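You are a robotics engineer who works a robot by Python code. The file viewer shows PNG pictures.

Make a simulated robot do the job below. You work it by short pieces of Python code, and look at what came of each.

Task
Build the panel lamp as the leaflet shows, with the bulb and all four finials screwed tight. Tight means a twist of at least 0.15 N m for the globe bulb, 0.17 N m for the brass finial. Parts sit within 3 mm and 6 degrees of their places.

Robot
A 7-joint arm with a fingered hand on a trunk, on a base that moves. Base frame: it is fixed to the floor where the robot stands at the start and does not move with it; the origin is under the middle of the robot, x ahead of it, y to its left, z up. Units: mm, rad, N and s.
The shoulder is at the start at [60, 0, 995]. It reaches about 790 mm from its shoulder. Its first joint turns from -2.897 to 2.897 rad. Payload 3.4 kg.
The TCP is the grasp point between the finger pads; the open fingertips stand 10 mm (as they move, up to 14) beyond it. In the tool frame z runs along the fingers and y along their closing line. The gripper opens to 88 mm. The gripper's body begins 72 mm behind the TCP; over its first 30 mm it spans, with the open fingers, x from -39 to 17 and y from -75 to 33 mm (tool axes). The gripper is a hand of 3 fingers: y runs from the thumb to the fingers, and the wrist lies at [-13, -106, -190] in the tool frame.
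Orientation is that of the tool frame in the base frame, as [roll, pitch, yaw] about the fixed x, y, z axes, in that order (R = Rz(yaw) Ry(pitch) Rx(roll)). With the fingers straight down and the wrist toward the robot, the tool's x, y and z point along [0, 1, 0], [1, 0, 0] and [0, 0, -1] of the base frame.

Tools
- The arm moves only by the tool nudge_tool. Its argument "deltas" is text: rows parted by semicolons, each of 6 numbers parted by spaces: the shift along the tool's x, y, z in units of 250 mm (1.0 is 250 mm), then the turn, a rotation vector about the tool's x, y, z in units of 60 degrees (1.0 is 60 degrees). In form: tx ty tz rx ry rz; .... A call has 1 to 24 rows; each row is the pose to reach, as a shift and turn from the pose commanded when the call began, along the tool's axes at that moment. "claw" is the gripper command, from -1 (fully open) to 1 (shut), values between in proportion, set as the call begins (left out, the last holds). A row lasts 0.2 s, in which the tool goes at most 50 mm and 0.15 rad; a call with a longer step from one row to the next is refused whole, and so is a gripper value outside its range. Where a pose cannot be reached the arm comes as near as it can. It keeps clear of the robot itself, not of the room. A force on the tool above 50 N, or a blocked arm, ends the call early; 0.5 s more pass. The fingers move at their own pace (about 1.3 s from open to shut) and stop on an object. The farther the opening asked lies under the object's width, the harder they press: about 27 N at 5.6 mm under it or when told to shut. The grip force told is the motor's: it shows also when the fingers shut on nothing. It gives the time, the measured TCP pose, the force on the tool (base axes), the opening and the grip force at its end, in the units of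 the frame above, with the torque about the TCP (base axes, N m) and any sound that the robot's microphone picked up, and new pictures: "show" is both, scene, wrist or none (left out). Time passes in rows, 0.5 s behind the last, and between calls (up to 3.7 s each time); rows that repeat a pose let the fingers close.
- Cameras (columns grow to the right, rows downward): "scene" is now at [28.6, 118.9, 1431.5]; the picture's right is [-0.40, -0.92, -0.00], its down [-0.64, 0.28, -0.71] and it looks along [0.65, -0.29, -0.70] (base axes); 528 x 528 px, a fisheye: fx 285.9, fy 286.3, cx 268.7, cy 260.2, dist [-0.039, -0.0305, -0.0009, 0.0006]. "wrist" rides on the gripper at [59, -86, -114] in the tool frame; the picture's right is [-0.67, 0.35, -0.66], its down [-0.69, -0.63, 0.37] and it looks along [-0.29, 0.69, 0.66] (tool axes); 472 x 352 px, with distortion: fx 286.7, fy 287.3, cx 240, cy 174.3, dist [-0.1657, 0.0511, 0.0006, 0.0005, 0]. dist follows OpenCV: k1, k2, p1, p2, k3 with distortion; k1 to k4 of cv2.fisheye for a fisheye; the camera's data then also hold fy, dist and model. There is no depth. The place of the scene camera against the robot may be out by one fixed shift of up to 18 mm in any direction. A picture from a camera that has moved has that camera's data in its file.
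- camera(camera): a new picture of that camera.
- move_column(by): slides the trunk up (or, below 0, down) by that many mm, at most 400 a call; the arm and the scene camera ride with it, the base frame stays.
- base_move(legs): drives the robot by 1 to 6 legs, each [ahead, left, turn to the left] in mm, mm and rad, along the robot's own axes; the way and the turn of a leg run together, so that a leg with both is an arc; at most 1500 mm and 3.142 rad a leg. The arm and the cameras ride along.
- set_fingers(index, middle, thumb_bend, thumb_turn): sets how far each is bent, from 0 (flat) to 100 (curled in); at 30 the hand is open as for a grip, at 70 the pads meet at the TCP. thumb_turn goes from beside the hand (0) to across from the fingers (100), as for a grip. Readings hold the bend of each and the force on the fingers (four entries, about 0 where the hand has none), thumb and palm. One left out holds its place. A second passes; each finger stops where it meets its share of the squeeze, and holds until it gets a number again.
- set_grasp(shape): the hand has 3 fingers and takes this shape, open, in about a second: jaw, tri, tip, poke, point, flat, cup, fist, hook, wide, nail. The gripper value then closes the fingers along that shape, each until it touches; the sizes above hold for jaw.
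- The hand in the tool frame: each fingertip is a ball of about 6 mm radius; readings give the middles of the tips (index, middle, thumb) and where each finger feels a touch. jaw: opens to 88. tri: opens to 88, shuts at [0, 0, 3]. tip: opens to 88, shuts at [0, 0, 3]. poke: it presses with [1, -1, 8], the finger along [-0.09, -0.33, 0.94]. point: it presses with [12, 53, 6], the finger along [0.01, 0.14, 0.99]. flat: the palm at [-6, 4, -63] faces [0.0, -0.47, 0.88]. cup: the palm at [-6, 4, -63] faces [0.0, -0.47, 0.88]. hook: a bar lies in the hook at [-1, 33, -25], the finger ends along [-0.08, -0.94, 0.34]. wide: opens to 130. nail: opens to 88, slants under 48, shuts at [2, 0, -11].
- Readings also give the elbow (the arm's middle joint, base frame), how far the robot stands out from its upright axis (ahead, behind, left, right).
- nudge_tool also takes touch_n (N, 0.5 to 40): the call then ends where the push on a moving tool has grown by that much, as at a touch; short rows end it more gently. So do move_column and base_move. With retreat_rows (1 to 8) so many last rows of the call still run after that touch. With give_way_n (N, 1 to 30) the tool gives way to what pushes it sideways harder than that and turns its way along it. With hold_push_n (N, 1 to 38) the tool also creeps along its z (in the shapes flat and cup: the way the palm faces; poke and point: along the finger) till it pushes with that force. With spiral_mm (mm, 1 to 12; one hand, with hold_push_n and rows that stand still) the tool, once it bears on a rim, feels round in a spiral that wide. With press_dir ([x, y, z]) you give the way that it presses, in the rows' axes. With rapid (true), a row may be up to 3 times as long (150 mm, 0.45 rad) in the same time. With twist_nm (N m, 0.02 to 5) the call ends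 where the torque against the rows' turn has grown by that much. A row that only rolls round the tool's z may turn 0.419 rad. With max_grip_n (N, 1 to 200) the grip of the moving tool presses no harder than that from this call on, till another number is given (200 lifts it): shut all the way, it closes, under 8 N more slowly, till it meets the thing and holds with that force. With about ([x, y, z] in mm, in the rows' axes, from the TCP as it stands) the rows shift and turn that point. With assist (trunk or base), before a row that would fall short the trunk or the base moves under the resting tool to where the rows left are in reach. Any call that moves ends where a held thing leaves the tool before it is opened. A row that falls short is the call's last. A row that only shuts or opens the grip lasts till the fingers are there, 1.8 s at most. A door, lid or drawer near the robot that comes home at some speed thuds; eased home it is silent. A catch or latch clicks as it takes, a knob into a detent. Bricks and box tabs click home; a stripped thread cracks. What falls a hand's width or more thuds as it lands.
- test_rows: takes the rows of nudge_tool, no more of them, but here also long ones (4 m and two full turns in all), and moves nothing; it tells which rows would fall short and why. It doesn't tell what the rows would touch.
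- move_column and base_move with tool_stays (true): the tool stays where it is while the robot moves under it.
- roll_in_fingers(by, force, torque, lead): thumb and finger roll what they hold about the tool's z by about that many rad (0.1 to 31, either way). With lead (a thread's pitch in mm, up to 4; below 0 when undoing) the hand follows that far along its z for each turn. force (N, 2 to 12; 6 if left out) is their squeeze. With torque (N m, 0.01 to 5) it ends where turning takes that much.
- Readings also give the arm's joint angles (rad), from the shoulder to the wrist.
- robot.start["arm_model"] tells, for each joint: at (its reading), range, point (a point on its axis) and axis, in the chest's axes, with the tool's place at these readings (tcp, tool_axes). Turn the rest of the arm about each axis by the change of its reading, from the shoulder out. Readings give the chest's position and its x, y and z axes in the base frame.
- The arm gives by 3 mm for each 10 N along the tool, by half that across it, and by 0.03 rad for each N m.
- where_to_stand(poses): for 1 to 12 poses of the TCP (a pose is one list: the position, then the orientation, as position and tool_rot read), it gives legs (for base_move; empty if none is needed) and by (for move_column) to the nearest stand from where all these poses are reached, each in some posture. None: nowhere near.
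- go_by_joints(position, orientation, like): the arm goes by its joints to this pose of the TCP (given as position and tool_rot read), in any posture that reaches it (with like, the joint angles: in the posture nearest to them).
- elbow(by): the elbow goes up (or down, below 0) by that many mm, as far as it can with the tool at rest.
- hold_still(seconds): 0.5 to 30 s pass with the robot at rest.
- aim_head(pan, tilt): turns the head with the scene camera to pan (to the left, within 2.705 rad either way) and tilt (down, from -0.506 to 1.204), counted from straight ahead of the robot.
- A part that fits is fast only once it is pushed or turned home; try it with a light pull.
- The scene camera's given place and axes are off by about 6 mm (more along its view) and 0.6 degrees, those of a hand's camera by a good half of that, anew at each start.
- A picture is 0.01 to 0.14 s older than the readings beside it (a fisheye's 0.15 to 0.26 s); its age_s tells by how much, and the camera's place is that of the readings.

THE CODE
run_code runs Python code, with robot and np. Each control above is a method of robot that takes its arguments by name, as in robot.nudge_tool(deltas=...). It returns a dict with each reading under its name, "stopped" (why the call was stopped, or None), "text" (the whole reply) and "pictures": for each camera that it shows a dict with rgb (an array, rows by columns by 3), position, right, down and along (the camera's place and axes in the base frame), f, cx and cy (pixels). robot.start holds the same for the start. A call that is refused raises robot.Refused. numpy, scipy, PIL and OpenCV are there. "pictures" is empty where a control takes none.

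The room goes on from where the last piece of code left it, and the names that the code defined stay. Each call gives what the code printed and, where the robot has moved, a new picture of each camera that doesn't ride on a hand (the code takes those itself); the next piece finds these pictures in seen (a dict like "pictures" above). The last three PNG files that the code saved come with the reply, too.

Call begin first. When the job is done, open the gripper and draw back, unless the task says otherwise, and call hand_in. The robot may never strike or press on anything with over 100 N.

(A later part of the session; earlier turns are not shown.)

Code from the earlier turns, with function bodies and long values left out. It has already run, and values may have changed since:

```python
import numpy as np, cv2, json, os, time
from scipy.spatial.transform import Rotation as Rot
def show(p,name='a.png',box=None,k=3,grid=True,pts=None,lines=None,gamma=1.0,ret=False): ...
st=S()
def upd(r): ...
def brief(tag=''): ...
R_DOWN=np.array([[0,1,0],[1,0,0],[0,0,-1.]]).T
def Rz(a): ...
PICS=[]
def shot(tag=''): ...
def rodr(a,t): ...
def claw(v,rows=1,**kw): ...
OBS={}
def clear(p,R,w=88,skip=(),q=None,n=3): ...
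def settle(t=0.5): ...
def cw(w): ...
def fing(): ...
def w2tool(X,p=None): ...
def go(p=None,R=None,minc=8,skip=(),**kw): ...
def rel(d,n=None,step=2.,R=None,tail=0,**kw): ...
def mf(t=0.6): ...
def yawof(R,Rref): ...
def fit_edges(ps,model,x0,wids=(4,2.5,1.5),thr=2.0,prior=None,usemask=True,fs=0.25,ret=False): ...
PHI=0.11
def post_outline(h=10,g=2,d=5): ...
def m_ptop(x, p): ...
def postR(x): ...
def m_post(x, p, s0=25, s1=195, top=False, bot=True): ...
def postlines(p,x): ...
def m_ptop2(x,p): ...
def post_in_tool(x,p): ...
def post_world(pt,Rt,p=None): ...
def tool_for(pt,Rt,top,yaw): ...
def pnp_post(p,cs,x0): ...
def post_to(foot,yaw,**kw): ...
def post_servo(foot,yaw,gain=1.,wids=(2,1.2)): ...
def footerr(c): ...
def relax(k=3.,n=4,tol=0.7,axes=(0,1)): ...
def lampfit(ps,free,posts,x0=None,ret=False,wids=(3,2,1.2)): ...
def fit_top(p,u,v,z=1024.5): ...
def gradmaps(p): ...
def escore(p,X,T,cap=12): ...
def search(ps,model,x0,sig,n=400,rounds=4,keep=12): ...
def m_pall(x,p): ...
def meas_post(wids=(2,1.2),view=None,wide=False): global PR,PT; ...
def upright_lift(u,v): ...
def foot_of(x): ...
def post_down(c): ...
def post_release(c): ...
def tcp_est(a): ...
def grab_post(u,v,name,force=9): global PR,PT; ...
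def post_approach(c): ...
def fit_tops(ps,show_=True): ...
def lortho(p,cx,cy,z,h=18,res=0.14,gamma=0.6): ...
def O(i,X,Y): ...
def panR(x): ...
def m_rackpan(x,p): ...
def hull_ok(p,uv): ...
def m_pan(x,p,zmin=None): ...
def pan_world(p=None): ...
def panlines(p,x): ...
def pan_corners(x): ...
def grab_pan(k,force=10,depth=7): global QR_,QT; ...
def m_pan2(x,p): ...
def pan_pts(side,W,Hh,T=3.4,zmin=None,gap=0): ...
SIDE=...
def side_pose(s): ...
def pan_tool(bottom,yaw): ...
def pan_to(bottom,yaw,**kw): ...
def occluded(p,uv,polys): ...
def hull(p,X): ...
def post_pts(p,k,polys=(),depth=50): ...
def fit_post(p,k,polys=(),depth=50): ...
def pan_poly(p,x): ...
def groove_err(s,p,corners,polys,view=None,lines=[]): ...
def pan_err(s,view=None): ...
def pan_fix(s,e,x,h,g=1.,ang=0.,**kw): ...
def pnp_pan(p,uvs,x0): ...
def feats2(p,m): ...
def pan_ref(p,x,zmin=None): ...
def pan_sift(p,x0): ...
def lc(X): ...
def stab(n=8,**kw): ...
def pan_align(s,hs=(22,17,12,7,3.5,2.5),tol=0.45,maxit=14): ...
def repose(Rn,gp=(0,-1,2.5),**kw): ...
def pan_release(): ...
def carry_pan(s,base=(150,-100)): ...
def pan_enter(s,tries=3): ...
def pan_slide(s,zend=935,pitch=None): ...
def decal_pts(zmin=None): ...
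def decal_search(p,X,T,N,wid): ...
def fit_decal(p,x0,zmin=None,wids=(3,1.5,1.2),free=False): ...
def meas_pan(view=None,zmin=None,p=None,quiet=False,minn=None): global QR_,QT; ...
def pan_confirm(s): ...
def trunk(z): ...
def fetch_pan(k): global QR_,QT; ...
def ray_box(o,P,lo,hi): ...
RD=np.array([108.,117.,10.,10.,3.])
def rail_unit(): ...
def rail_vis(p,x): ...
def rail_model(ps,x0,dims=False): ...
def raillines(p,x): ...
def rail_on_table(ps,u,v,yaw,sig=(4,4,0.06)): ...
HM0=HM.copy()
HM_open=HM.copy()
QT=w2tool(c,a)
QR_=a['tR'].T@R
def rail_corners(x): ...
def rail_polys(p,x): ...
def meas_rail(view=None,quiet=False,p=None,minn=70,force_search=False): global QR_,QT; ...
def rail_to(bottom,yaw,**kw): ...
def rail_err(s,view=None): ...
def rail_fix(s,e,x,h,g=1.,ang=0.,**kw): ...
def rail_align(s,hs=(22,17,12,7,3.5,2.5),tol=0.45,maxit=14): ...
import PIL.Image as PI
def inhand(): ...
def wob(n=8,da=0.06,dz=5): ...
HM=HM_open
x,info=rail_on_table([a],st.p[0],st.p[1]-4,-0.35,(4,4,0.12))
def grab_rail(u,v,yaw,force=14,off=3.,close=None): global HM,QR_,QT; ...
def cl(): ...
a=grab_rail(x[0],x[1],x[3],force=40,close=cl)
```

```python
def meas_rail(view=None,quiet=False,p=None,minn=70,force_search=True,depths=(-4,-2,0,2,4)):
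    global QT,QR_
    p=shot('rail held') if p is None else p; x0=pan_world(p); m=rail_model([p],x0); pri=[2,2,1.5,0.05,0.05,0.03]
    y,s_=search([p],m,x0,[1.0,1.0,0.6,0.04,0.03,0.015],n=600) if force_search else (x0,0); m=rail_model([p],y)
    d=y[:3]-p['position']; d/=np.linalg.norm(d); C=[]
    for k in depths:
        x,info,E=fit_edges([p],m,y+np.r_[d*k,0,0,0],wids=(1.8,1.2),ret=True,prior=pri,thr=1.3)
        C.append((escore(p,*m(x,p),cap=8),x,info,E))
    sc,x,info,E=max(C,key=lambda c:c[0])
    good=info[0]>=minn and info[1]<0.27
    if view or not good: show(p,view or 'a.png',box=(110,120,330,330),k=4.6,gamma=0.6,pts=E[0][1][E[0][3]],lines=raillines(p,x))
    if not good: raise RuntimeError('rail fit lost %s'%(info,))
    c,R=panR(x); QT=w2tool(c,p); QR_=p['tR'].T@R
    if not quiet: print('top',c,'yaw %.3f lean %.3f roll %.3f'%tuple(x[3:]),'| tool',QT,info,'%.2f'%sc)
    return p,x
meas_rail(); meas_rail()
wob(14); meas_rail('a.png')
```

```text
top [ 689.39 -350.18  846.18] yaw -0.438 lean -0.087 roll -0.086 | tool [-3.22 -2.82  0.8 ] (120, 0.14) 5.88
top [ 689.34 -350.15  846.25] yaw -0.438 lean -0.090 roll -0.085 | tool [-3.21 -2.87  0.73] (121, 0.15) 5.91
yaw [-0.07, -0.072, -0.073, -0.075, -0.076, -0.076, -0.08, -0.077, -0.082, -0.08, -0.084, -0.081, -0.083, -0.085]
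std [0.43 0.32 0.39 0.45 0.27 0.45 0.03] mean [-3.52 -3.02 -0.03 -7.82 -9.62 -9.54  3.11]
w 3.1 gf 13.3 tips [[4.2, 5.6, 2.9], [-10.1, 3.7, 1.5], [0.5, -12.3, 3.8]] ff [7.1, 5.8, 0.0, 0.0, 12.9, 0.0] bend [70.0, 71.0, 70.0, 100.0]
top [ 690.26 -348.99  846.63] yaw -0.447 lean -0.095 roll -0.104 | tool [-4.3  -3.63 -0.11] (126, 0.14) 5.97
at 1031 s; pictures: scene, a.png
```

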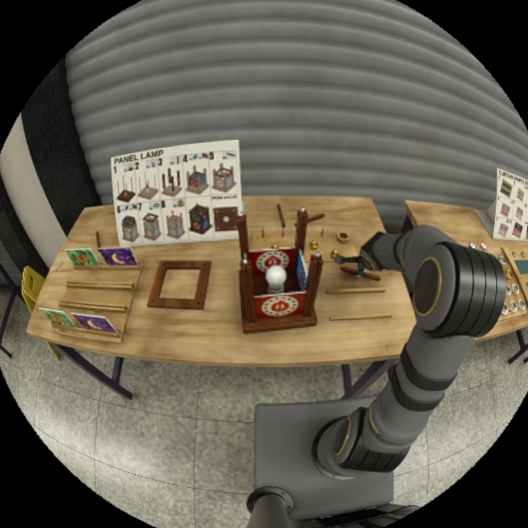

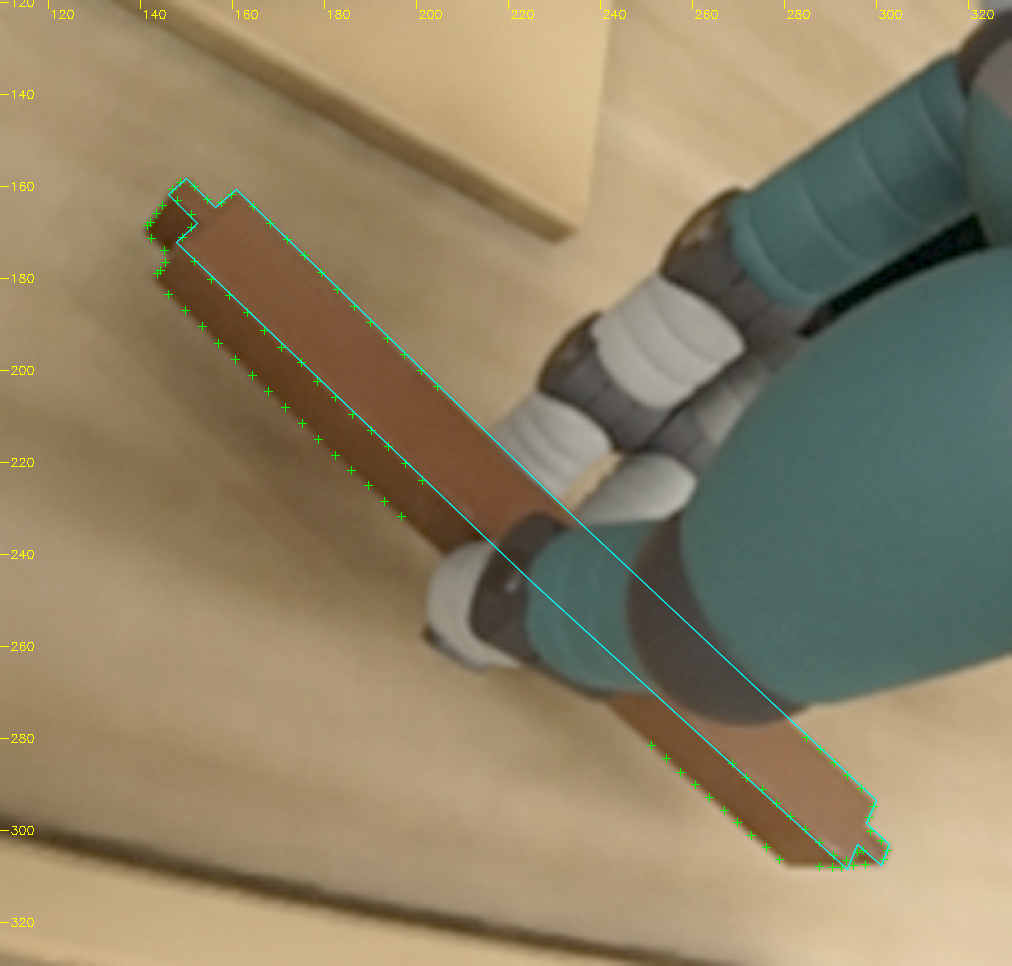

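```python
upd(robot.set_fingers(middle=68.5)); fing(); meas_rail()
wob(10); meas_rail('a.png')
```

```text
w 6.0 gf 4.0 tips [[7.3, 5.0, 3.7], [-10.8, 6.1, 2.1], [-2.2, -13.2, 3.5]] ff [1.4, 2.6, 0.0, 0.1, 4.2, 0.0] bend [69.0, 71.0, 70.0, 100.0]
top [ 689.93 -350.54  846.54] yaw -0.345 lean -0.134 roll -0.072 | tool [-6.01 -3.26 -0.12] (108, 0.1) 5.50
yaw [-0.003, -0.012, -0.017, -0.015, -0.017, -0.016, -0.017, -0.015, -0.017, -0.019]
std [0.36 0.4  0.34 0.43 1.28 0.32 0.  ] mean [-4.22  1.81 -0.76 -1.49  3.02 -1.9   4.7 ]
w 4.7 gf 13.0 tips [[10.1, 10.0, 3.9], [-9.7, 10.2, 3.3], [0.2, -7.0, 3.0]] ff [6.7, 6.4, 0.0, 0.0, 13.0, 0.0] bend [64.0, 67.0, 70.0, 100.0]
top [ 694.49 -352.    847.27] yaw -0.381 lean 0.034 roll -0.016 | tool [-4.63  1.28 -0.77] (115, 0.1) 5.60
at 1044 s; pictures: scene, a.png
```

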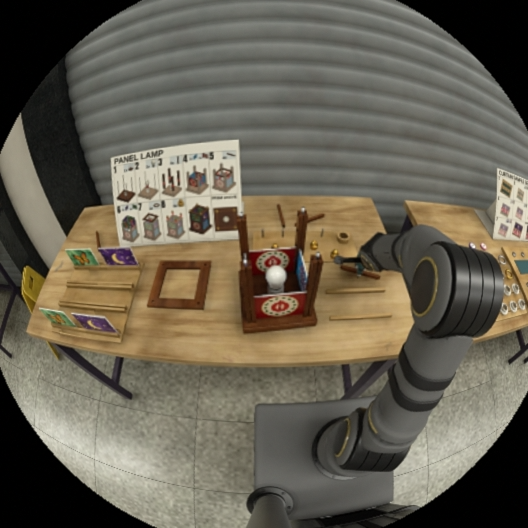

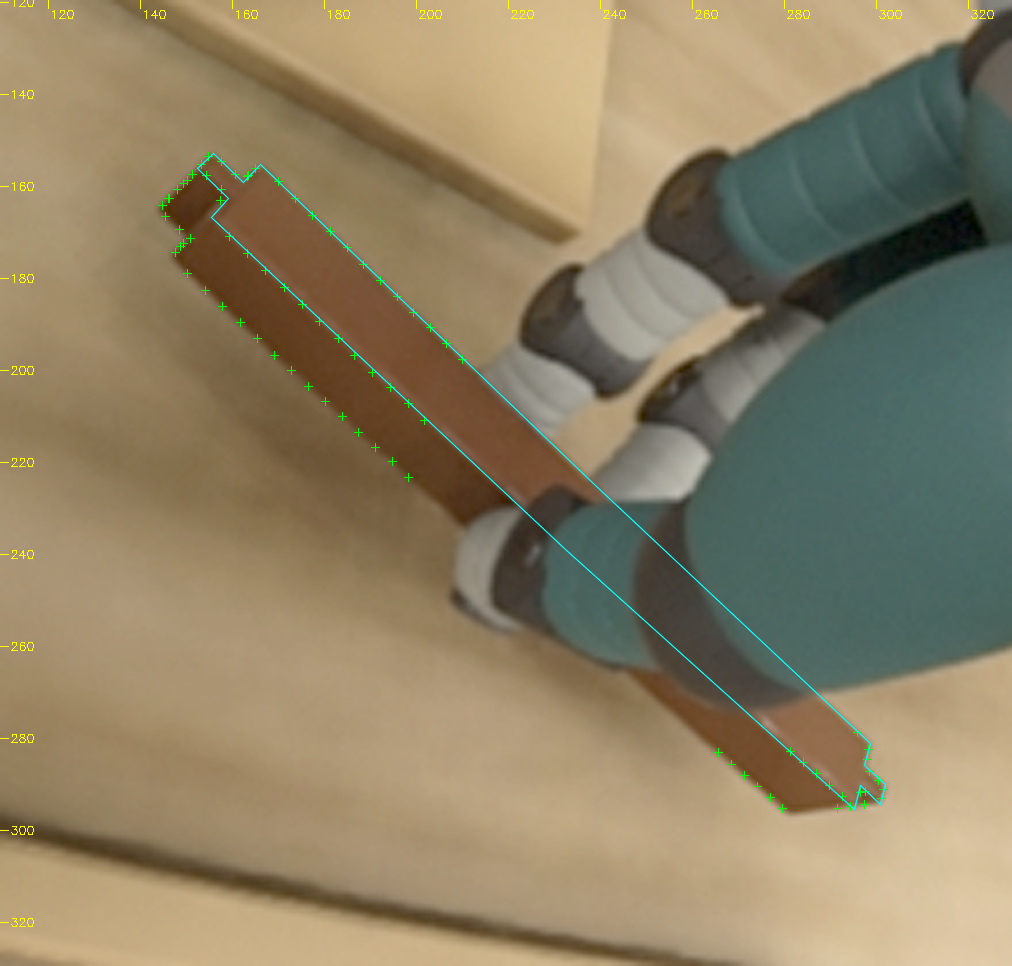

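```python
wob(6,da=0.1); print(st.r['text'][:600])
go([690,-340,1060],quiet=True); meas_rail(); trunk(1100); 
go([690,-340,1120],quiet=True); meas_rail(); fing()
s='R2'; c,y=side_pose(s)
rail_to(c+[0,0,1100],y,step=25,astep=0.1,quiet=True); meas_rail(); print(st.q); fing()
rail_to(c+[0,0,1075],y,step=25,quiet=True); settle(); print(st.q)
e,x=rail_err(s,'a.png')
print(clear(np.r_[st.p[:2],949],st.R,14,q=st.q))
```

```text
yaw [-0.015, -0.02, -0.02, -0.019, -0.017, -0.021]
std [0.18 0.6  0.44 0.21 0.32 0.21 0.  ] mean [-4.16  2.3  -0.9  -1.88  4.61 -1.53  4.7 ]
w 4.7 gf 12.7 tips [[10.1, 10.0, 3.9], [-9.7, 10.2, 3.3], [0.2, -7.0, 3.0]] ff [6.8, 6.2, 0.1, 0.0, 12.9, 0.1] bend [64.0, 67.0, 70.0, 100.0]
clock: 1050.2
position: [508.7, -587.7, 848.0]
tool_rot: [3.138, -0.001, 0.814]
force: [0.3, -0.6, -0.7]
moment: [0.0, -0.01, 0.01]
grip_width: 4.7
gripper_force: 12.7
shape: fingers
bend: [64.0, 67.0, 70.0, 100.0]
finger forces: [6.8, 6.2, 0.1, 0.0, 12.9, 0.1]
fingertips: [[10.1, 10.0, 3.9], [-9.7, 10.2, 3.3], [0.2, -7.0, 3.0]]
touch: [[9.7, 6.7, 4.5], [-9.9, 7.0, 3.4], [0.5, -2.8, 2.9]]
joint angles: [0.271, 0.325, 0.098, 2.051, -0.826, 0.183, 0.948]
elbow: [215.5, -400.8, 1238.3]
joints allow a turn about the tool's z of: [2.793, 0.0]
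trunk travel left (down, up): [-473.0, 117.0]
robot x, y
top [ 689.91 -345.15 1059.44] yaw -0.384 lean 0.049 roll -0.010 | tool [-4.61  2.91 -0.04] (110, 0.09) 5.04
top [ 690.57 -344.08 1121.11] yaw -0.386 lean 0.057 roll -0.009 | tool [-4.24  3.55 -0.89] (112, 0.07) 5.10
w 4.6 gf 13.0 tips [[8.8, 11.1, 4.4], [-9.7, 10.2, 3.3], [0.2, -7.0, 3.0]] ff [6.6, 6.1, 0.1, 0.0, 12.7, 0.1] bend [64.0, 66.0, 70.0, 100.0]
goto err 3.6 0.006 p [ 629.1 -188.8 1110.2] z [-0.02  0.06 -1.  ] y [-0.13  0.99  0.07] F [-0.2 -0.1 -0.2] M [-0.01 -0.    0.01] w 4.6 gf 12.6 stop None
top [ 632.53 -184.74 1111.22] yaw 1.685 lean -0.008 roll 0.013 | tool [-3.95  3.61 -0.82] (100, 0.16) 3.76
[ 0.56  0.35  0.56  1.52  0.52  1.46 -1.81]
w 4.6 gf 12.6 tips [[8.8, 11.1, 4.4], [-9.7, 10.2, 3.3], [0.2, -7.0, 3.0]] ff [6.5, 6.1, 0.0, 0.0, 12.7, 0.0] bend [64.0, 66.0, 70.0, 100.0]
[ 0.56  0.35  0.56  1.6   0.52  1.38 -1.86]
top [ 630.97 -181.38 1084.89] yaw 1.687 lean -0.013 roll 0.004 | tool [-3.46  1.81 -0.87] (109, 0.21) 4.25
  normal -0.36 -0.04 along 0.62 height 30.6 30.2 [(118, 0.2), array([0.3, 0.6]), (131, 0.2), array([0.6, 1.1])]
[(18, 'postBR', 16), (20, 'bulb', 4), (29, 'rodBR', 16)]
at 1062 s; pictures: scene, a.png
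```

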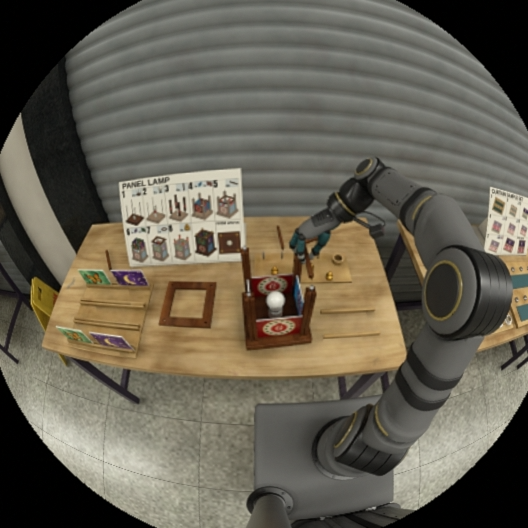

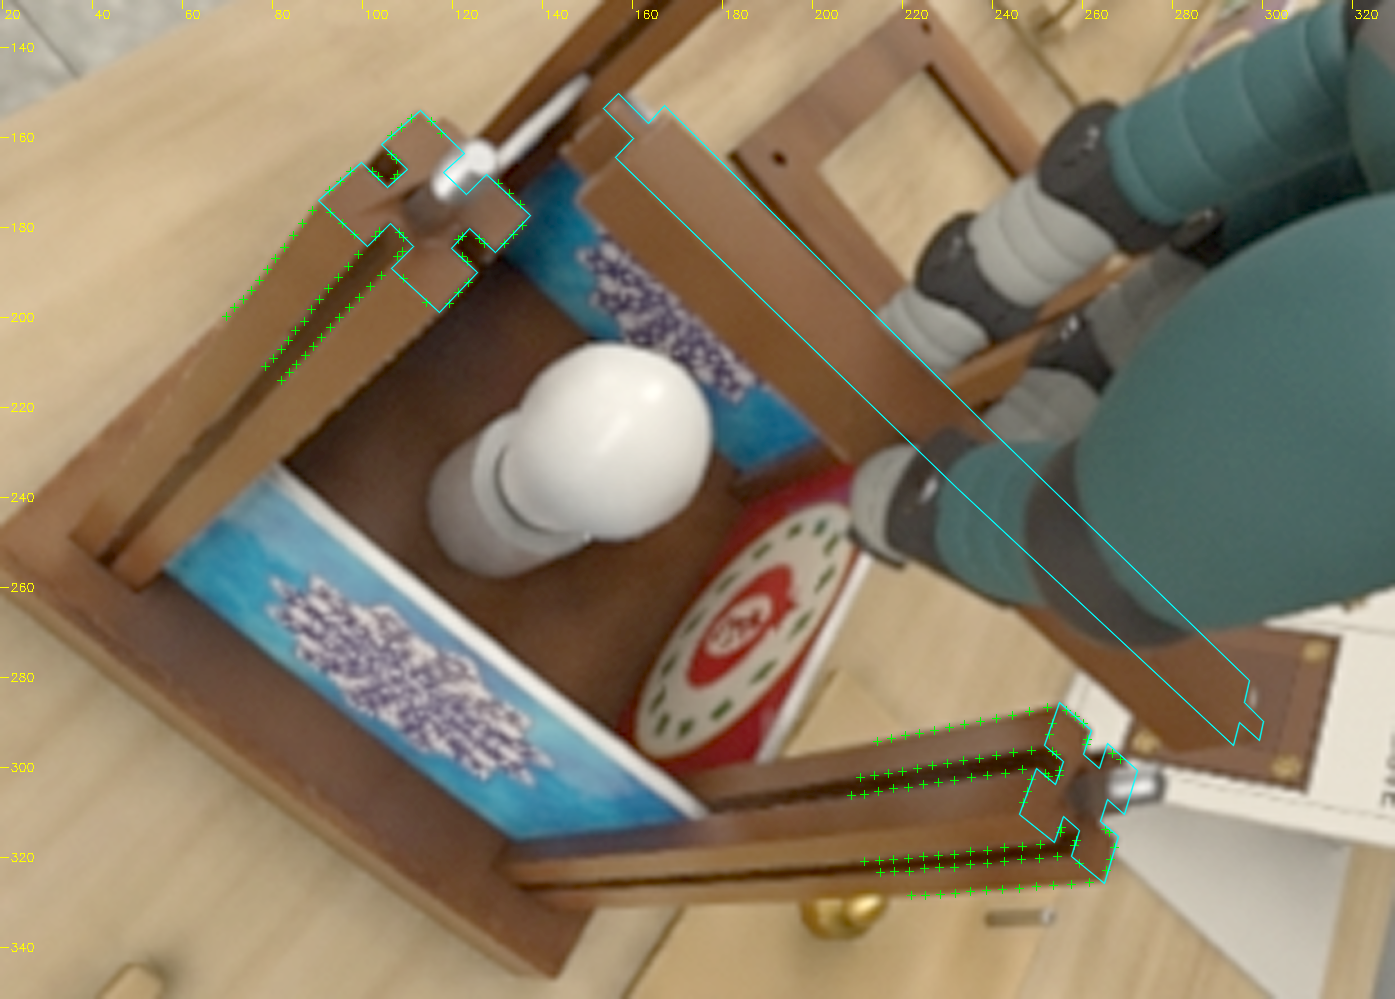

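```python
camR=lambda p:np.array([p['right'],p['down'],p['along']]).T
CQ=[None]
def setCQ(p,x):
    c,R=panR(x); CQ[0]=(camR(p).T@(c-p['position']),camR(p).T@R)
def fromCQ(p):
    return np.r_[p['position']+camR(p)@CQ[0][0],Rot.from_matrix(camR(p)@CQ[0][1]).as_euler('ZYX')]
def meas_rail(view=None,quiet=False,p=None,minn=70,wide=False,depths=(-3,-1.5,0,1.5,3)):
    global QT,QR_
    p=shot('rail held') if p is None else p; x0=pan_world(p) if CQ[0] is None else fromCQ(p); m=rail_model([p],x0)
    wide=wide or CQ[0] is None
    x,info,E=fit_edges([p],m,x0,wids=(1.5,1.1),ret=True,prior=[.3,.3,.3,0.01,0.01,0.005],thr=1.3); sc=escore(p,*m(x,p),cap=8); tag='track'
    y,s_=search([p],m,x0,[1.0,1.0,0.6,0.04,0.03,0.015] if not wide else [1.5,1.5,1,0.06,0.06,0.03],n=500 if not wide else 1000); m2=rail_model([p],y)
    d=y[:3]-p['position']; d/=np.linalg.norm(d); C=[]
    for k in depths:
        x2,i2,E2=fit_edges([p],m2,y+np.r_[d*k,0,0,0],wids=(1.8,1.2),ret=True,prior=[2,2,1.5,0.05,0.05,0.03],thr=1.3)
        C.append((escore(p,*m2(x2,p),cap=8),x2,i2,E2))
    b=max(C,key=lambda c:c[0])
    if wide or b[0]>sc*1.10: sc,x,info,E=b; tag='NEW'
    good=info[0]>=minn and info[1]<0.3
    if view or not good: show(p,view or 'a.png',box=(110,120,330,330),k=4.6,gamma=0.6,pts=E[0][1][E[0][3]],lines=raillines(p,x))
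    if not good: raise RuntimeError('rail fit lost %s'%(info,))
    c,R=panR(x); QT=w2tool(c,p); QR_=p['tR'].T@R; setCQ(p,x)
    if not quiet: print('top',c,'yaw %.3f lean %.3f roll %.3f'%tuple(x[3:]),'| cam',CQ[0][0],info,'%.2f %.2f'%(sc,b[0]),tag)
    return p,x
p_=[p for p in PICS if p['tag']=='rail held'][-3]; print(p_['tp']); meas_rail(p=p_)
def rail_fix(s,e,x,h,g=1.,ang=0.,**kw):
    Rs=Rz(PHI+SIDE[s][2]); n,w=Rs[:,0],Rs[:,1]; b=rail_corners(x).mean(0)
    dyaw=(e[0,0]-e[1,0])/RD[1]*g
    dR=Rz(dyaw)@rodr(w,-x[4]*ang*0.5*(abs(x[4])>0.03))@rodr(n,-x[5]*ang)
    bn=b-n*e[:,0].mean()*g-w*e[:,1].mean()*g+[0,0,h-e[:,2].mean()]
    return rel(bn+dR@(st.p-b)-st.p,R=dR@st.R,step=3,tail=1,n=max(2,int(abs(dyaw)/0.03)+1,int(np.linalg.norm(bn-b)/3)+1),**kw)
e,x=rail_align(s,hs=(22,17,11,6,4,3.5),maxit=10)
e,x=rail_err(s,'a.png'); brief(); fing()
```

```text
[ 688.76 -338.86 1120.2 ]
top [ 690.6  -344.09 1121.09] yaw -0.385 lean 0.057 roll -0.009 | cam [ -2.13  30.49 152.91] (114, 0.08) 5.10 5.10 NEW
top [ 630.92 -181.24 1084.77] yaw 1.679 lean 0.002 roll -0.009 | cam [ -2.37  30.15 152.22] (104, 0.22) 4.18 4.27 track
  normal 0.06 -0.51 along 0.52 height 29.7 30.8 [(120, 0.22), array([0.3, 0.7]), (137, 0.19), array([0.6, 1.1])]
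top [ 632.37 -181.13 1077.59] yaw 1.682 lean 0.008 roll -0.001 | cam [ -2.3   30.12 152.18] (103, 0.19) 4.45 4.54 track
  normal -0.53 -0.79 along -0.53 height 23.0 23.1 [(118, 0.22), array([0.4, 1. ]), (133, 0.23), array([1.1, 1.5])]
top [ 631.62 -181.47 1072.45] yaw 1.685 lean 0.035 roll 0.005 | cam [ -2.11  30.29 151.23] (104, 0.2) 4.33 4.35 track
  normal -1.15 -1.32 along 0.84 height 18.3 17.6 [(117, 0.18), array([0.8, 1. ]), (128, 0.19), array([1.8, 1.8])]
top [ 631.78 -180.64 1065.76] yaw 1.680 lean 0.019 roll 0.007 | cam [ -2.    30.4  150.87] (98, 0.17) 4.14 4.07 track
  normal 0.78 0.08 along -0.29 height 11.7 10.8 [(115, 0.24), array([0.6, 0.3]), (119, 0.22), array([0.4, 0.9])]
top [ 630.65 -182.18 1060.22] yaw 1.689 lean 0.016 roll 0.010 | cam [ -2.04  30.56 151.13] (102, 0.25) 3.97 4.03 track
  normal -1.28 -0.92 along 0.39 height 6.3 5.1 [(104, 0.19), array([-0.7,  0.2]), (104, 0.21), array([0.3, 1. ])]
top [ 632.26 -180.5  1058.07] yaw 1.693 lean 0.003 roll 0.011 | cam [ -1.89  30.45 151.08] (96, 0.24) 3.93 4.04 track
  normal 0.59 1.25 along -0.79 height 4.2 3.0 [(108, 0.22), array([ 0.4, -0.1]), (100, 0.19), array([0.5, 0.8])]
top [ 631.53 -181.21 1057.98] yaw 1.687 lean 0.007 roll 0.013 | cam [ -1.91  30.41 151.1 ] (107, 0.26) 4.02 4.14 track
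  normal -0.09 0.06 along 0.70 height 4.3 2.7 [(107, 0.28), array([0.8, 0.3]), (101, 0.23), array([1.3, 1. ])]
top [ 632.62 -180.29 1058.36] yaw 1.687 lean 0.034 roll 0.007 | cam [ -1.94  30.5  151.03] (111, 0.23) 3.95 4.00 track
  normal -0.49 -0.59 along -0.14 height 4.3 3.5 [(109, 0.17), array([0.8, 1.2]), (100, 0.2), array([1.9, 2.2])]
top [ 630.33 -180.72 1057.46] yaw 1.692 lean 0.032 roll 0.007 | cam [ -1.93  30.39 151.16] (108, 0.24) 3.92 3.96 track
  normal -0.86 0.37 along 0.11 height 3.4 2.5 [(105, 0.22), array([-1. ,  0.9]), (104, 0.23), array([-0.3,  1.2])]
top [ 630.28 -180.6  1057.35] yaw 1.694 lean 0.034 roll 0.007 | cam [ -2.    30.41 151.25] (106, 0.2) 3.92 3.99 track
  normal -0.82 0.71 along 0.15 height 3.2 2.5 [(104, 0.2), array([-1.1,  0.9]), (110, 0.19), array([-0.2,  1.1])]
top [ 631.39 -180.87 1058.23] yaw 1.670 lean 0.026 roll 0.001 | cam [ -1.96  30.43 151.18] (105, 0.25) 3.86 4.03 track
  normal 1.47 -0.28 along 0.13 height 3.8 3.7 [(105, 0.17), array([ 0.5, -0.1]), (97, 0.17), array([0.6, 0.5])]
top [ 631.36 -180.85 1058.31] yaw 1.669 lean 0.019 roll -0.001 | cam [ -1.92  30.38 151.14] (102, 0.23) 3.79 3.90 track
  normal 1.60 -0.27 along 0.16 height 3.7 3.9 [(104, 0.2), array([ 0.5, -0.2]), (97, 0.21), array([0.7, 0.6])]
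 p [ 627.6 -182.7 1056.1] z [ 0.    0.06 -1.  ] y [-0.12  0.99  0.06] F [-0.3 -0.4 -0.3] M [ 0.03 -0.02  0.  ] w 4.6 gf 12.6 stop None
w 4.6 gf 12.6 tips [[8.8, 11.1, 4.4], [-9.7, 10.2, 3.3], [0.2, -7.0, 3.0]] ff [6.7, 6.0, 0.0, 0.0, 12.7, 0.0] bend [64.0, 66.0, 70.0, 100.0]
at 1071 s; pictures: scene, a.png
```

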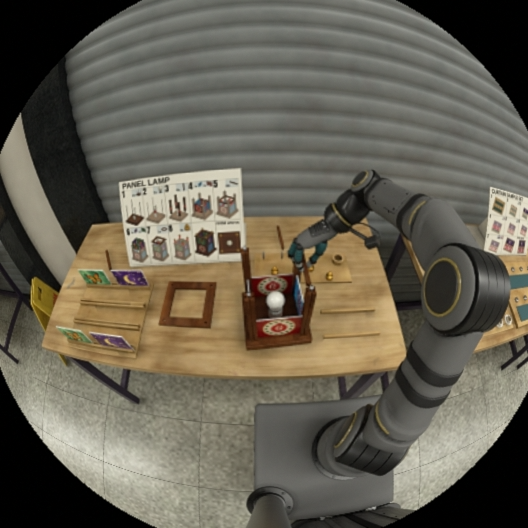

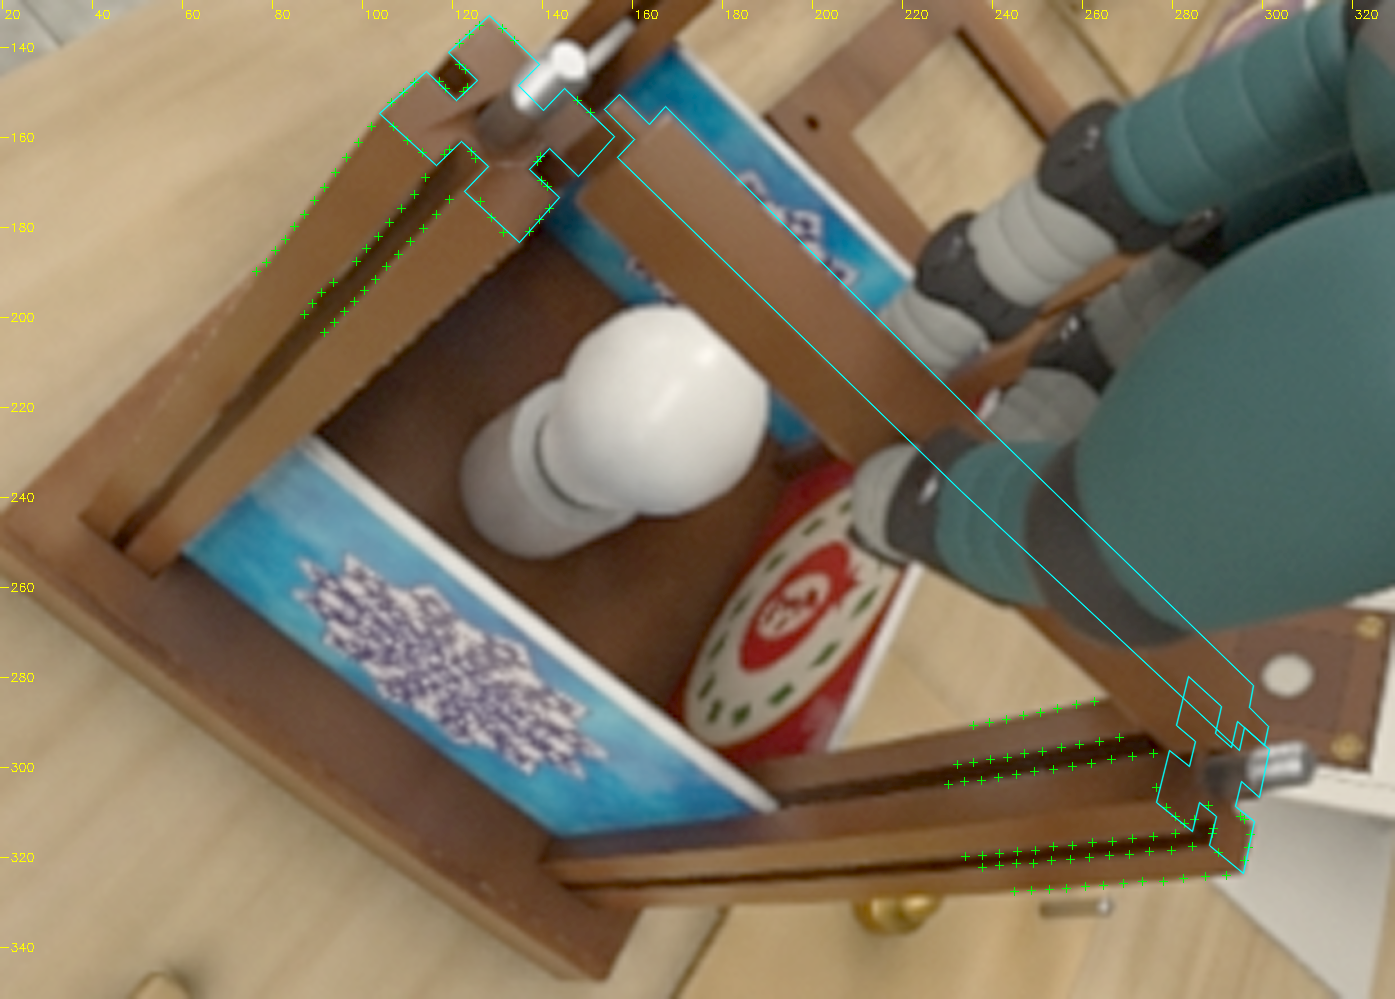

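```python
held=[p for p in PICS if p['tag']=='rail held']
k0=[i for i,p in enumerate(held) if p is p_][0]
sv=CQ[0]
for p in held[k0-8:k0+1:2]: meas_rail(p=p,wide=True)
DREF=[np.linalg.norm(CQ[0][0])]; print(DREF); CQ[0]=sv
def rail_err(s,view=None):
    p,x=meas_rail(); polys=rail_polys(p,x); L=raillines(p,x); x=x.copy()
    if DREF[0]:
        d=x[:3]-p['position']; x[:3]=p['position']+d/np.linalg.norm(d)*(DREF[0]*0.8+0.2*np.linalg.norm(d))
    return groove_err(s,p,rail_corners(x),polys,view,L),x
e,x=rail_err(s)
```

```text
top [ 694.35 -351.82  847.53] yaw -0.379 lean 0.032 roll -0.013 | cam [ -2.3   30.72 152.25] (102, 0.09) 5.63 5.63 NEW
top [ 694.76 -352.07  847.13] yaw -0.381 lean 0.041 roll -0.019 | cam [ -2.33  30.74 152.63] (118, 0.11) 5.73 5.73 NEW
top [ 695.08 -351.5   848.04] yaw -0.381 lean 0.041 roll -0.020 | cam [ -2.33  30.73 152.66] (116, 0.08) 5.79 5.79 NEW
top [ 695.59 -352.    848.5 ] yaw -0.384 lean 0.047 roll -0.016 | cam [ -2.35  30.71 152.76] (115, 0.11) 5.73 5.73 NEW
top [ 690.61 -344.09 1121.06] yaw -0.386 lean 0.056 roll -0.010 | cam [ -2.15  30.49 152.94] (114, 0.07) 5.10 5.10 NEW
[np.float64(155.96757291794617)]
top [ 631.4  -180.93 1058.37] yaw 1.668 lean 0.016 roll -0.003 | cam [ -1.89  30.42 151.04] (105, 0.2) 3.81 4.00 track
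  normal 2.50 0.44 along -0.46 height 2.6 3.0 [(105, 0.18), array([ 0.5, -0.1]), (103, 0.21), array([0.7, 0.6])]
at 1071 s; pictures: none, as the robot has not moved
```

```python
def rail_try(s,tol=0.55,maxit=8,h=2.5):
    e,x=rail_err(s)
    for it in range(maxit):
        if np.abs(e[:,0]).max()<tol and abs(e[:,1].mean())<0.7 and e[:,2].max()<h+1.5 and abs(e[0,2]-e[1,2])<1.5: break
        rail_fix(s,e,x,h,0.8,0.5); e,x=rail_err(s)
    r=rel([0,0,-e[:,2].max()-4.5],step=1,touch_n=2); brief()
    e,x=rail_err(s,'a.png'); return e,x,r
e,x,r=rail_try(s); fing()
```

```text
top [ 631.37 -180.94 1058.37] yaw 1.667 lean 0.016 roll -0.003 | cam [ -1.91  30.41 151.03] (102, 0.19) 3.88 4.09 track
  normal 2.53 0.49 along -0.48 height 2.6 3.0 [(105, 0.17), array([ 0.5, -0.1]), (101, 0.19), array([0.6, 0.5])]
top [ 631.42 -181.81 1058.26] yaw 1.685 lean 0.019 roll 0.009 | cam [ -1.92  30.37 151.26] (110, 0.21) 3.92 4.05 track
  normal 0.03 -0.04 along -0.05 height 3.3 2.3 [(102, 0.22), array([0.3, 0.3]), (102, 0.23), array([1.1, 1.1])]
 p [ 627.7 -183.5 1050.2] z [-0.01  0.05 -1.  ] y [-0.13  0.99  0.06] F [ 0.5 -1.9 -1. ] M [-0.02  0.    0.  ] w 4.6 gf 12.8 stop None
top [ 630.83 -183.38 1054.43] yaw 1.725 lean -0.012 roll 0.062 | cam [ -1.28  30.2  148.41] (106, 0.24) 3.47 3.47 NEW
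  normal -3.25 1.60 along 0.46 height 1.1 -6.2 [(90, 0.19), array([-0. ,  1.3]), (102, 0.2), array([1.4, 1.9])]
w 4.6 gf 12.8 tips [[8.8, 11.1, 4.4], [-9.7, 10.2, 3.3], [0.2, -7.0, 3.0]] ff [6.2, 5.9, 0.1, 0.0, 13.1, 0.0] bend [64.0, 66.0, 70.0, 100.0]
at 1074 s; pictures: scene, a.png
```

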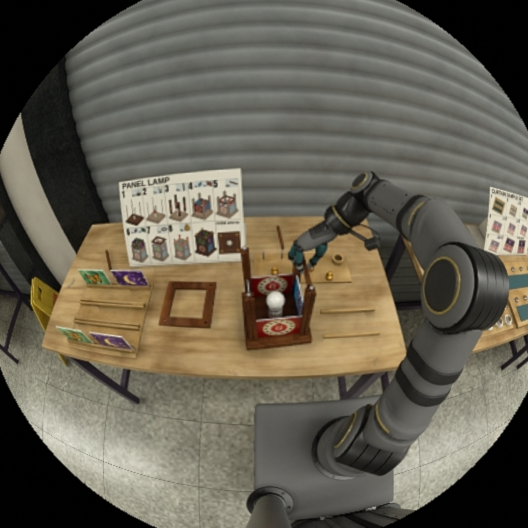

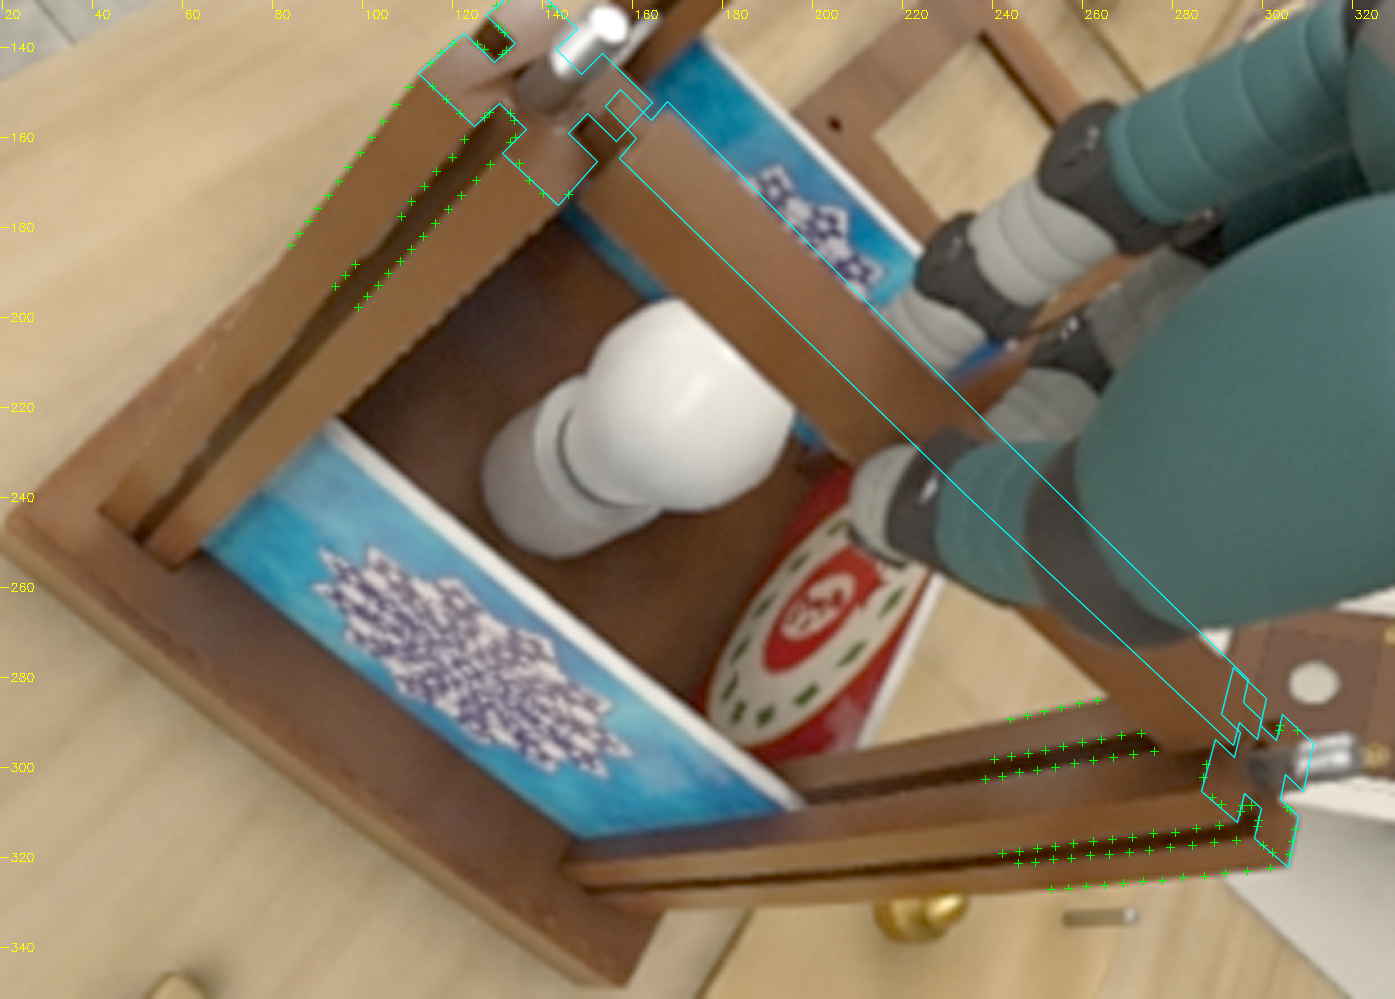

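```python
def cmp(ps,name='a.png',box=(110,130,330,330),k=3):
    im=np.concatenate([cv2.resize((255*(p['rgb'][box[1]:box[3],box[0]:box[2]]/255.)**0.6).astype(np.uint8),None,fx=k,fy=k,interpolation=cv2.INTER_CUBIC) for p in ps],1); PI.fromarray(im).save(name)
pb=PICS[-2]
r=rel([0,0.5,-10],step=1,touch_n=2.5); brief(); fing(); a=shot(); cmp([pb,a])
```

```text
p [ 627.  -183.1 1039.4] z [-0.01  0.05 -1.  ] y [-0.13  0.99  0.06] F [ 1.7 -1.4  0.7] M [-0.    0.03  0.01] w 4.6 gf 12.4 stop None
w 4.6 gf 12.4 tips [[8.8, 11.1, 4.4], [-9.7, 10.2, 3.3], [0.2, -7.0, 3.0]] ff [6.2, 5.7, 0.1, 0.0, 13.3, 0.1] bend [64.0, 66.0, 70.0, 100.0]
at 1076 s; pictures: scene, a.png
```

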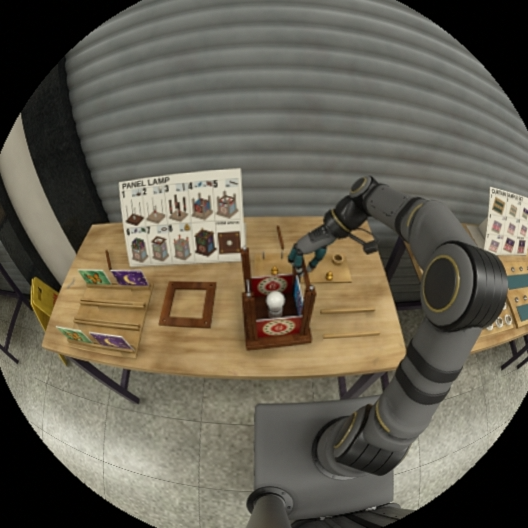

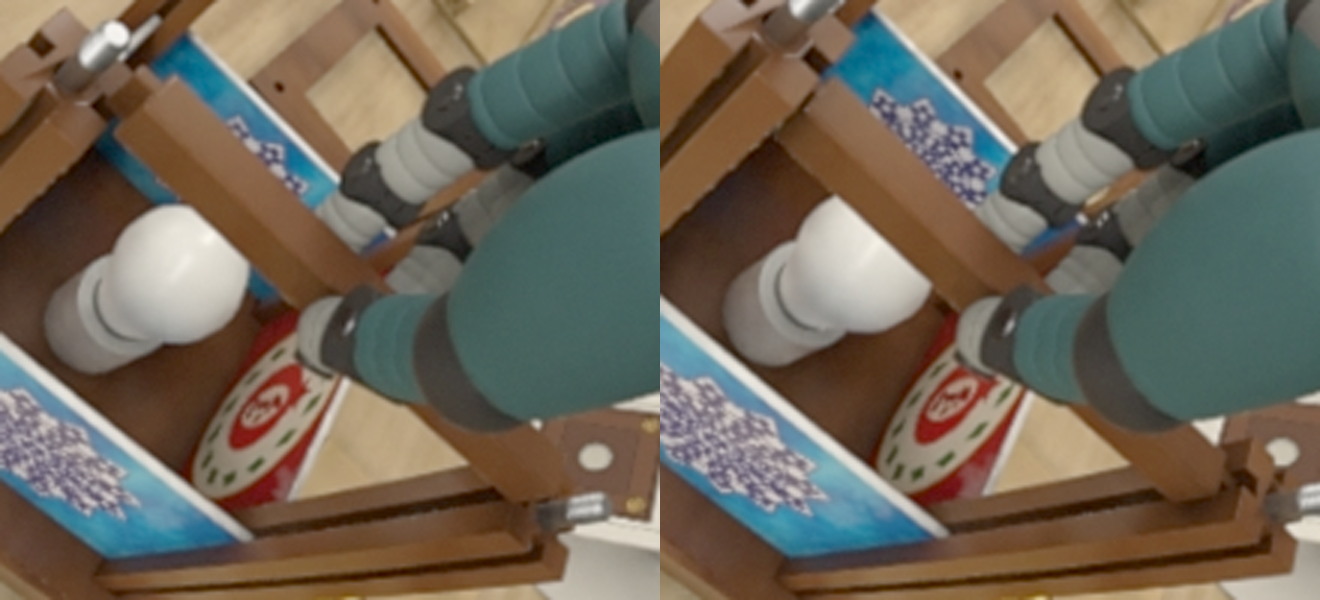

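```python
def rail_slide(s,zend=951):
    relax(k=2.5,tol=0.9)
    cl=clear(np.r_[st.p[:2],zend-2],st.R,14,q=st.q); print(cl)
    if cl[0][0]<8: raise RuntimeError('no room')
    for z in (1010,980,zend+9):
        r=rel([0,0,z-st.p[2]],step=2.5,touch_n=3); brief()
        if r.get('stopped') and st.F[2]>2: raise RuntimeError('stuck')
        relax(k=2.5,tol=1.0)
    r=rel([0,0,zend-6-st.p[2]],step=0.8,touch_n=3); brief(); fing()
    a=shot(); show(a,'a.png',k=2,gamma=0.6)
    return abs(st.p[2]-zend)<3 and bool(r.get('stopped'))
print(rail_slide(s))
```

```text
relaxed [-0.21  0.2  -0.26] [ 626.92 -183.6  1039.1 ]
[(19, 'bulb', 4), (19, 'postBR', 16), (30, 'postFR', 22)]
 p [ 628.2 -183.  1009.8] z [-0.01  0.05 -1.  ] y [-0.13  0.99  0.06] F [-0.1 -0.3 -0.5] M [0.03 0.04 0.01] w 4.6 gf 11.8 stop None
relaxed [-0.01 -0.33 -0.02] [ 628.12 -183.1  1009.9 ]
 p [ 628.4 -183.3  979.3] z [-0.01  0.05 -1.  ] y [-0.13  0.99  0.06] F [-0.8 -0.2 -1.1] M [ 0.02 -0.04  0.01] w 4.6 gf 13.1 stop None
relaxed [ 0.09 -0.15 -0.06] [ 628.42 -183.3   979.2 ]
 p [ 627.8 -183.4  960.5] z [-0.01  0.05 -1.  ] y [-0.13  0.99  0.06] F [ 0.2 -0.4 -0.2] M [-0.02 -0.01 -0.02] w 4.6 gf 13.3 stop None
relaxed [-0.31 -0.17  0.01] [ 627.61 -183.97  960.  ]
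 p [ 627.4 -184.5  951.3] z [-0.01  0.05 -1.  ] y [-0.13  0.99  0.06] F [ 0.5 -0.4  1.9] M [-0.   -0.02  0.01] w 4.6 gf 13.1 stop stopped in row 14: the force on the tool changed by as much as was asked; the commanded pose now lies on the row's line, as far along as the tool got
w 4.6 gf 13.1 tips [[8.8, 11.1, 4.4], [-9.8, 10.4, 3.5], [-0.5, -6.2, 2.5]] ff [6.9, 6.5, 0.0, 0.0, 13.1, 0.1] bend [64.0, 66.0, 70.0, 100.0]
True
at 1093 s; pictures: scene, a.png
```

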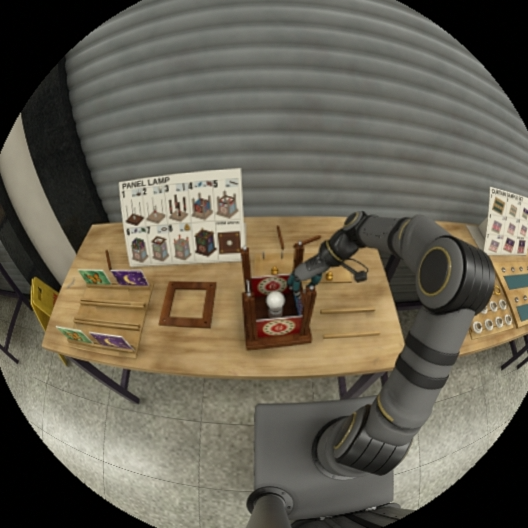

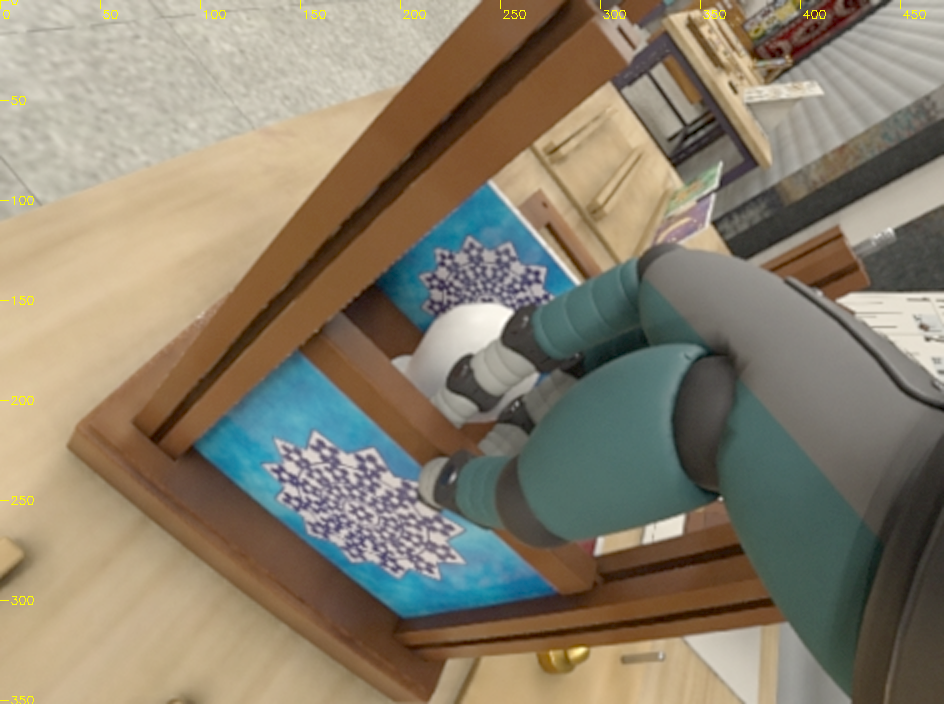

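```python
def rail_release():
    upd(robot.set_fingers(index=60,middle=61,thumb_bend=60)); fing(); brief()
    r=rel([0,0,20],step=4,touch_n=3)
    if r.get('stopped'): brief(); raise RuntimeError('snag')
    go([st.p[0],st.p[1],1010],minc=4,quiet=True); a=shot('rail seated')
    go([st.p[0],st.p[1],1130],minc=4,quiet=True); return a
a=rail_release(); c,y=side_pose(s)
x=np.r_[c[:2],952,y,0,0]
show(a,'a.png',k=2.5,gamma=0.6,lines=raillines(a,x))
OBS['railR']=(c+[0,0,947-c[2]]+Rz(y)@[0,50,0],c+[0,0,947-c[2]]-Rz(y)@[0,50,0],7); print(c,OBS['railR'])
```

```text
w 20.6 gf 0.0 tips [[5.0, 16.8, 3.9], [-9.4, 15.1, 2.7], [-2.1, -16.7, 3.7]] ff [0.0, 0.0, 0.2, 0.0, 0.0, 0.0] bend [60.0, 61.0, 60.0, 100.0]
 p [ 627.5 -184.1  950.9] z [-0.01  0.05 -1.  ] y [-0.13  0.99  0.06] F [-0.1  0.3 -0.4] M [ 0.   -0.01 -0.01] w 20.6 gf 0.0 stop None
[ 631.04 -181.91    0.  ] (array([ 581.34, -187.4 ,  947.  ]), array([ 680.73, -176.42,  947.  ]), 7)
at 1097 s; pictures: scene, a.png
```

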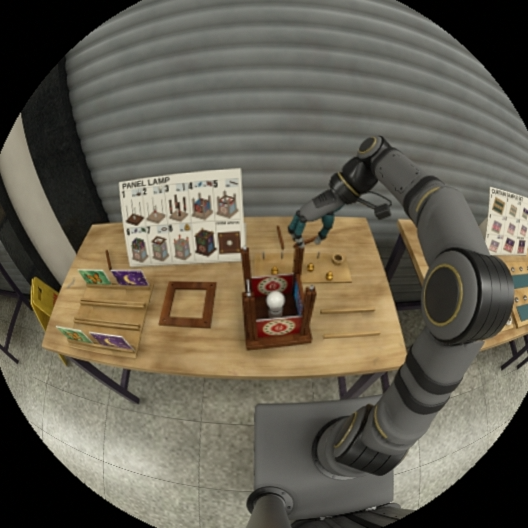

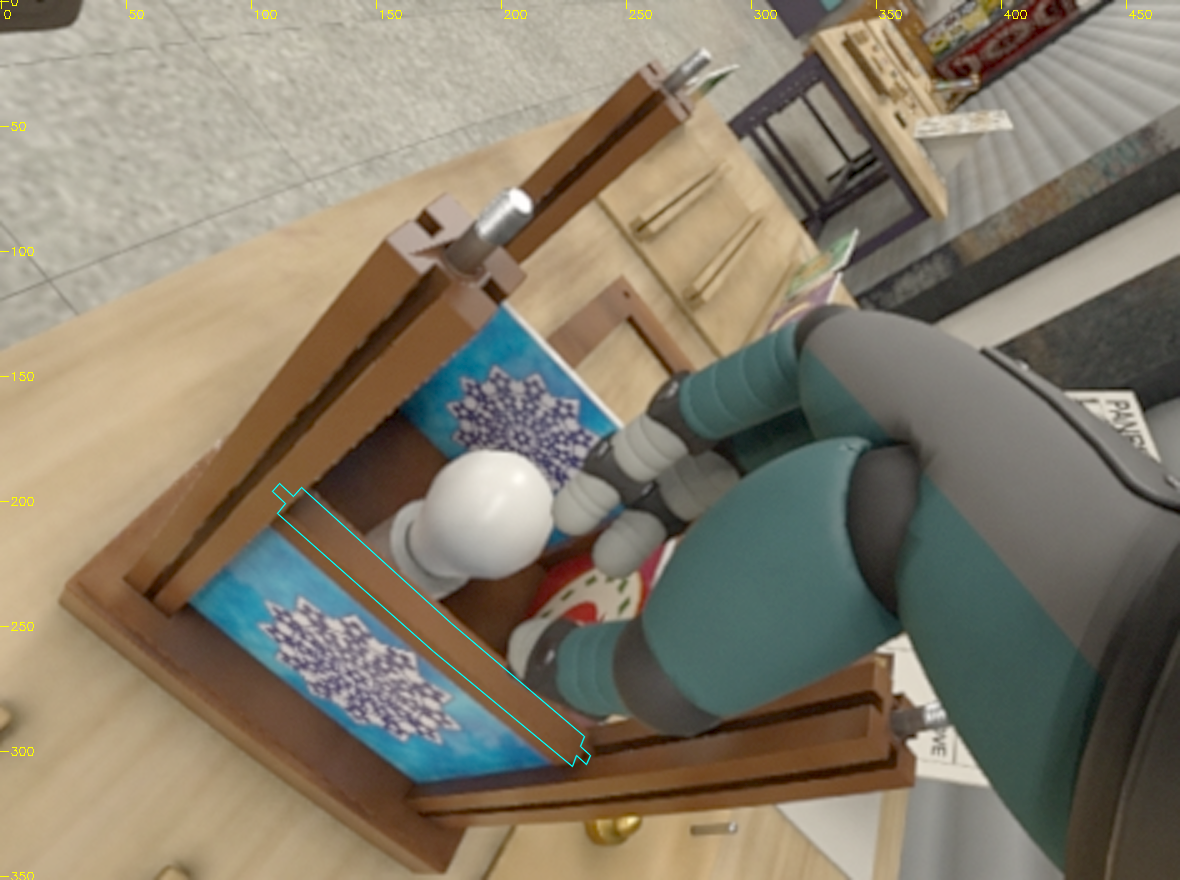

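```python
del OBS['railR']
go([660,-280,1130],R_DOWN,step=25,astep=0.1,quiet=True)
upd(robot.set_grasp(shape='jaw')); claw(cw(28),rows=5); HM=HM_open
go([800,-300,1090],R_DOWN,quiet=True); trunk(1000)
go([850,-260,960],R_DOWN,quiet=True); settle(); a=shot('BC'); show(a,'a.png',k=2.5,gamma=0.8); print(st.q)
```

```text
[ 0.3   0.73  0.47  1.09 -0.42  0.75  0.18]
at 1111 s; pictures: scene, a.png
```

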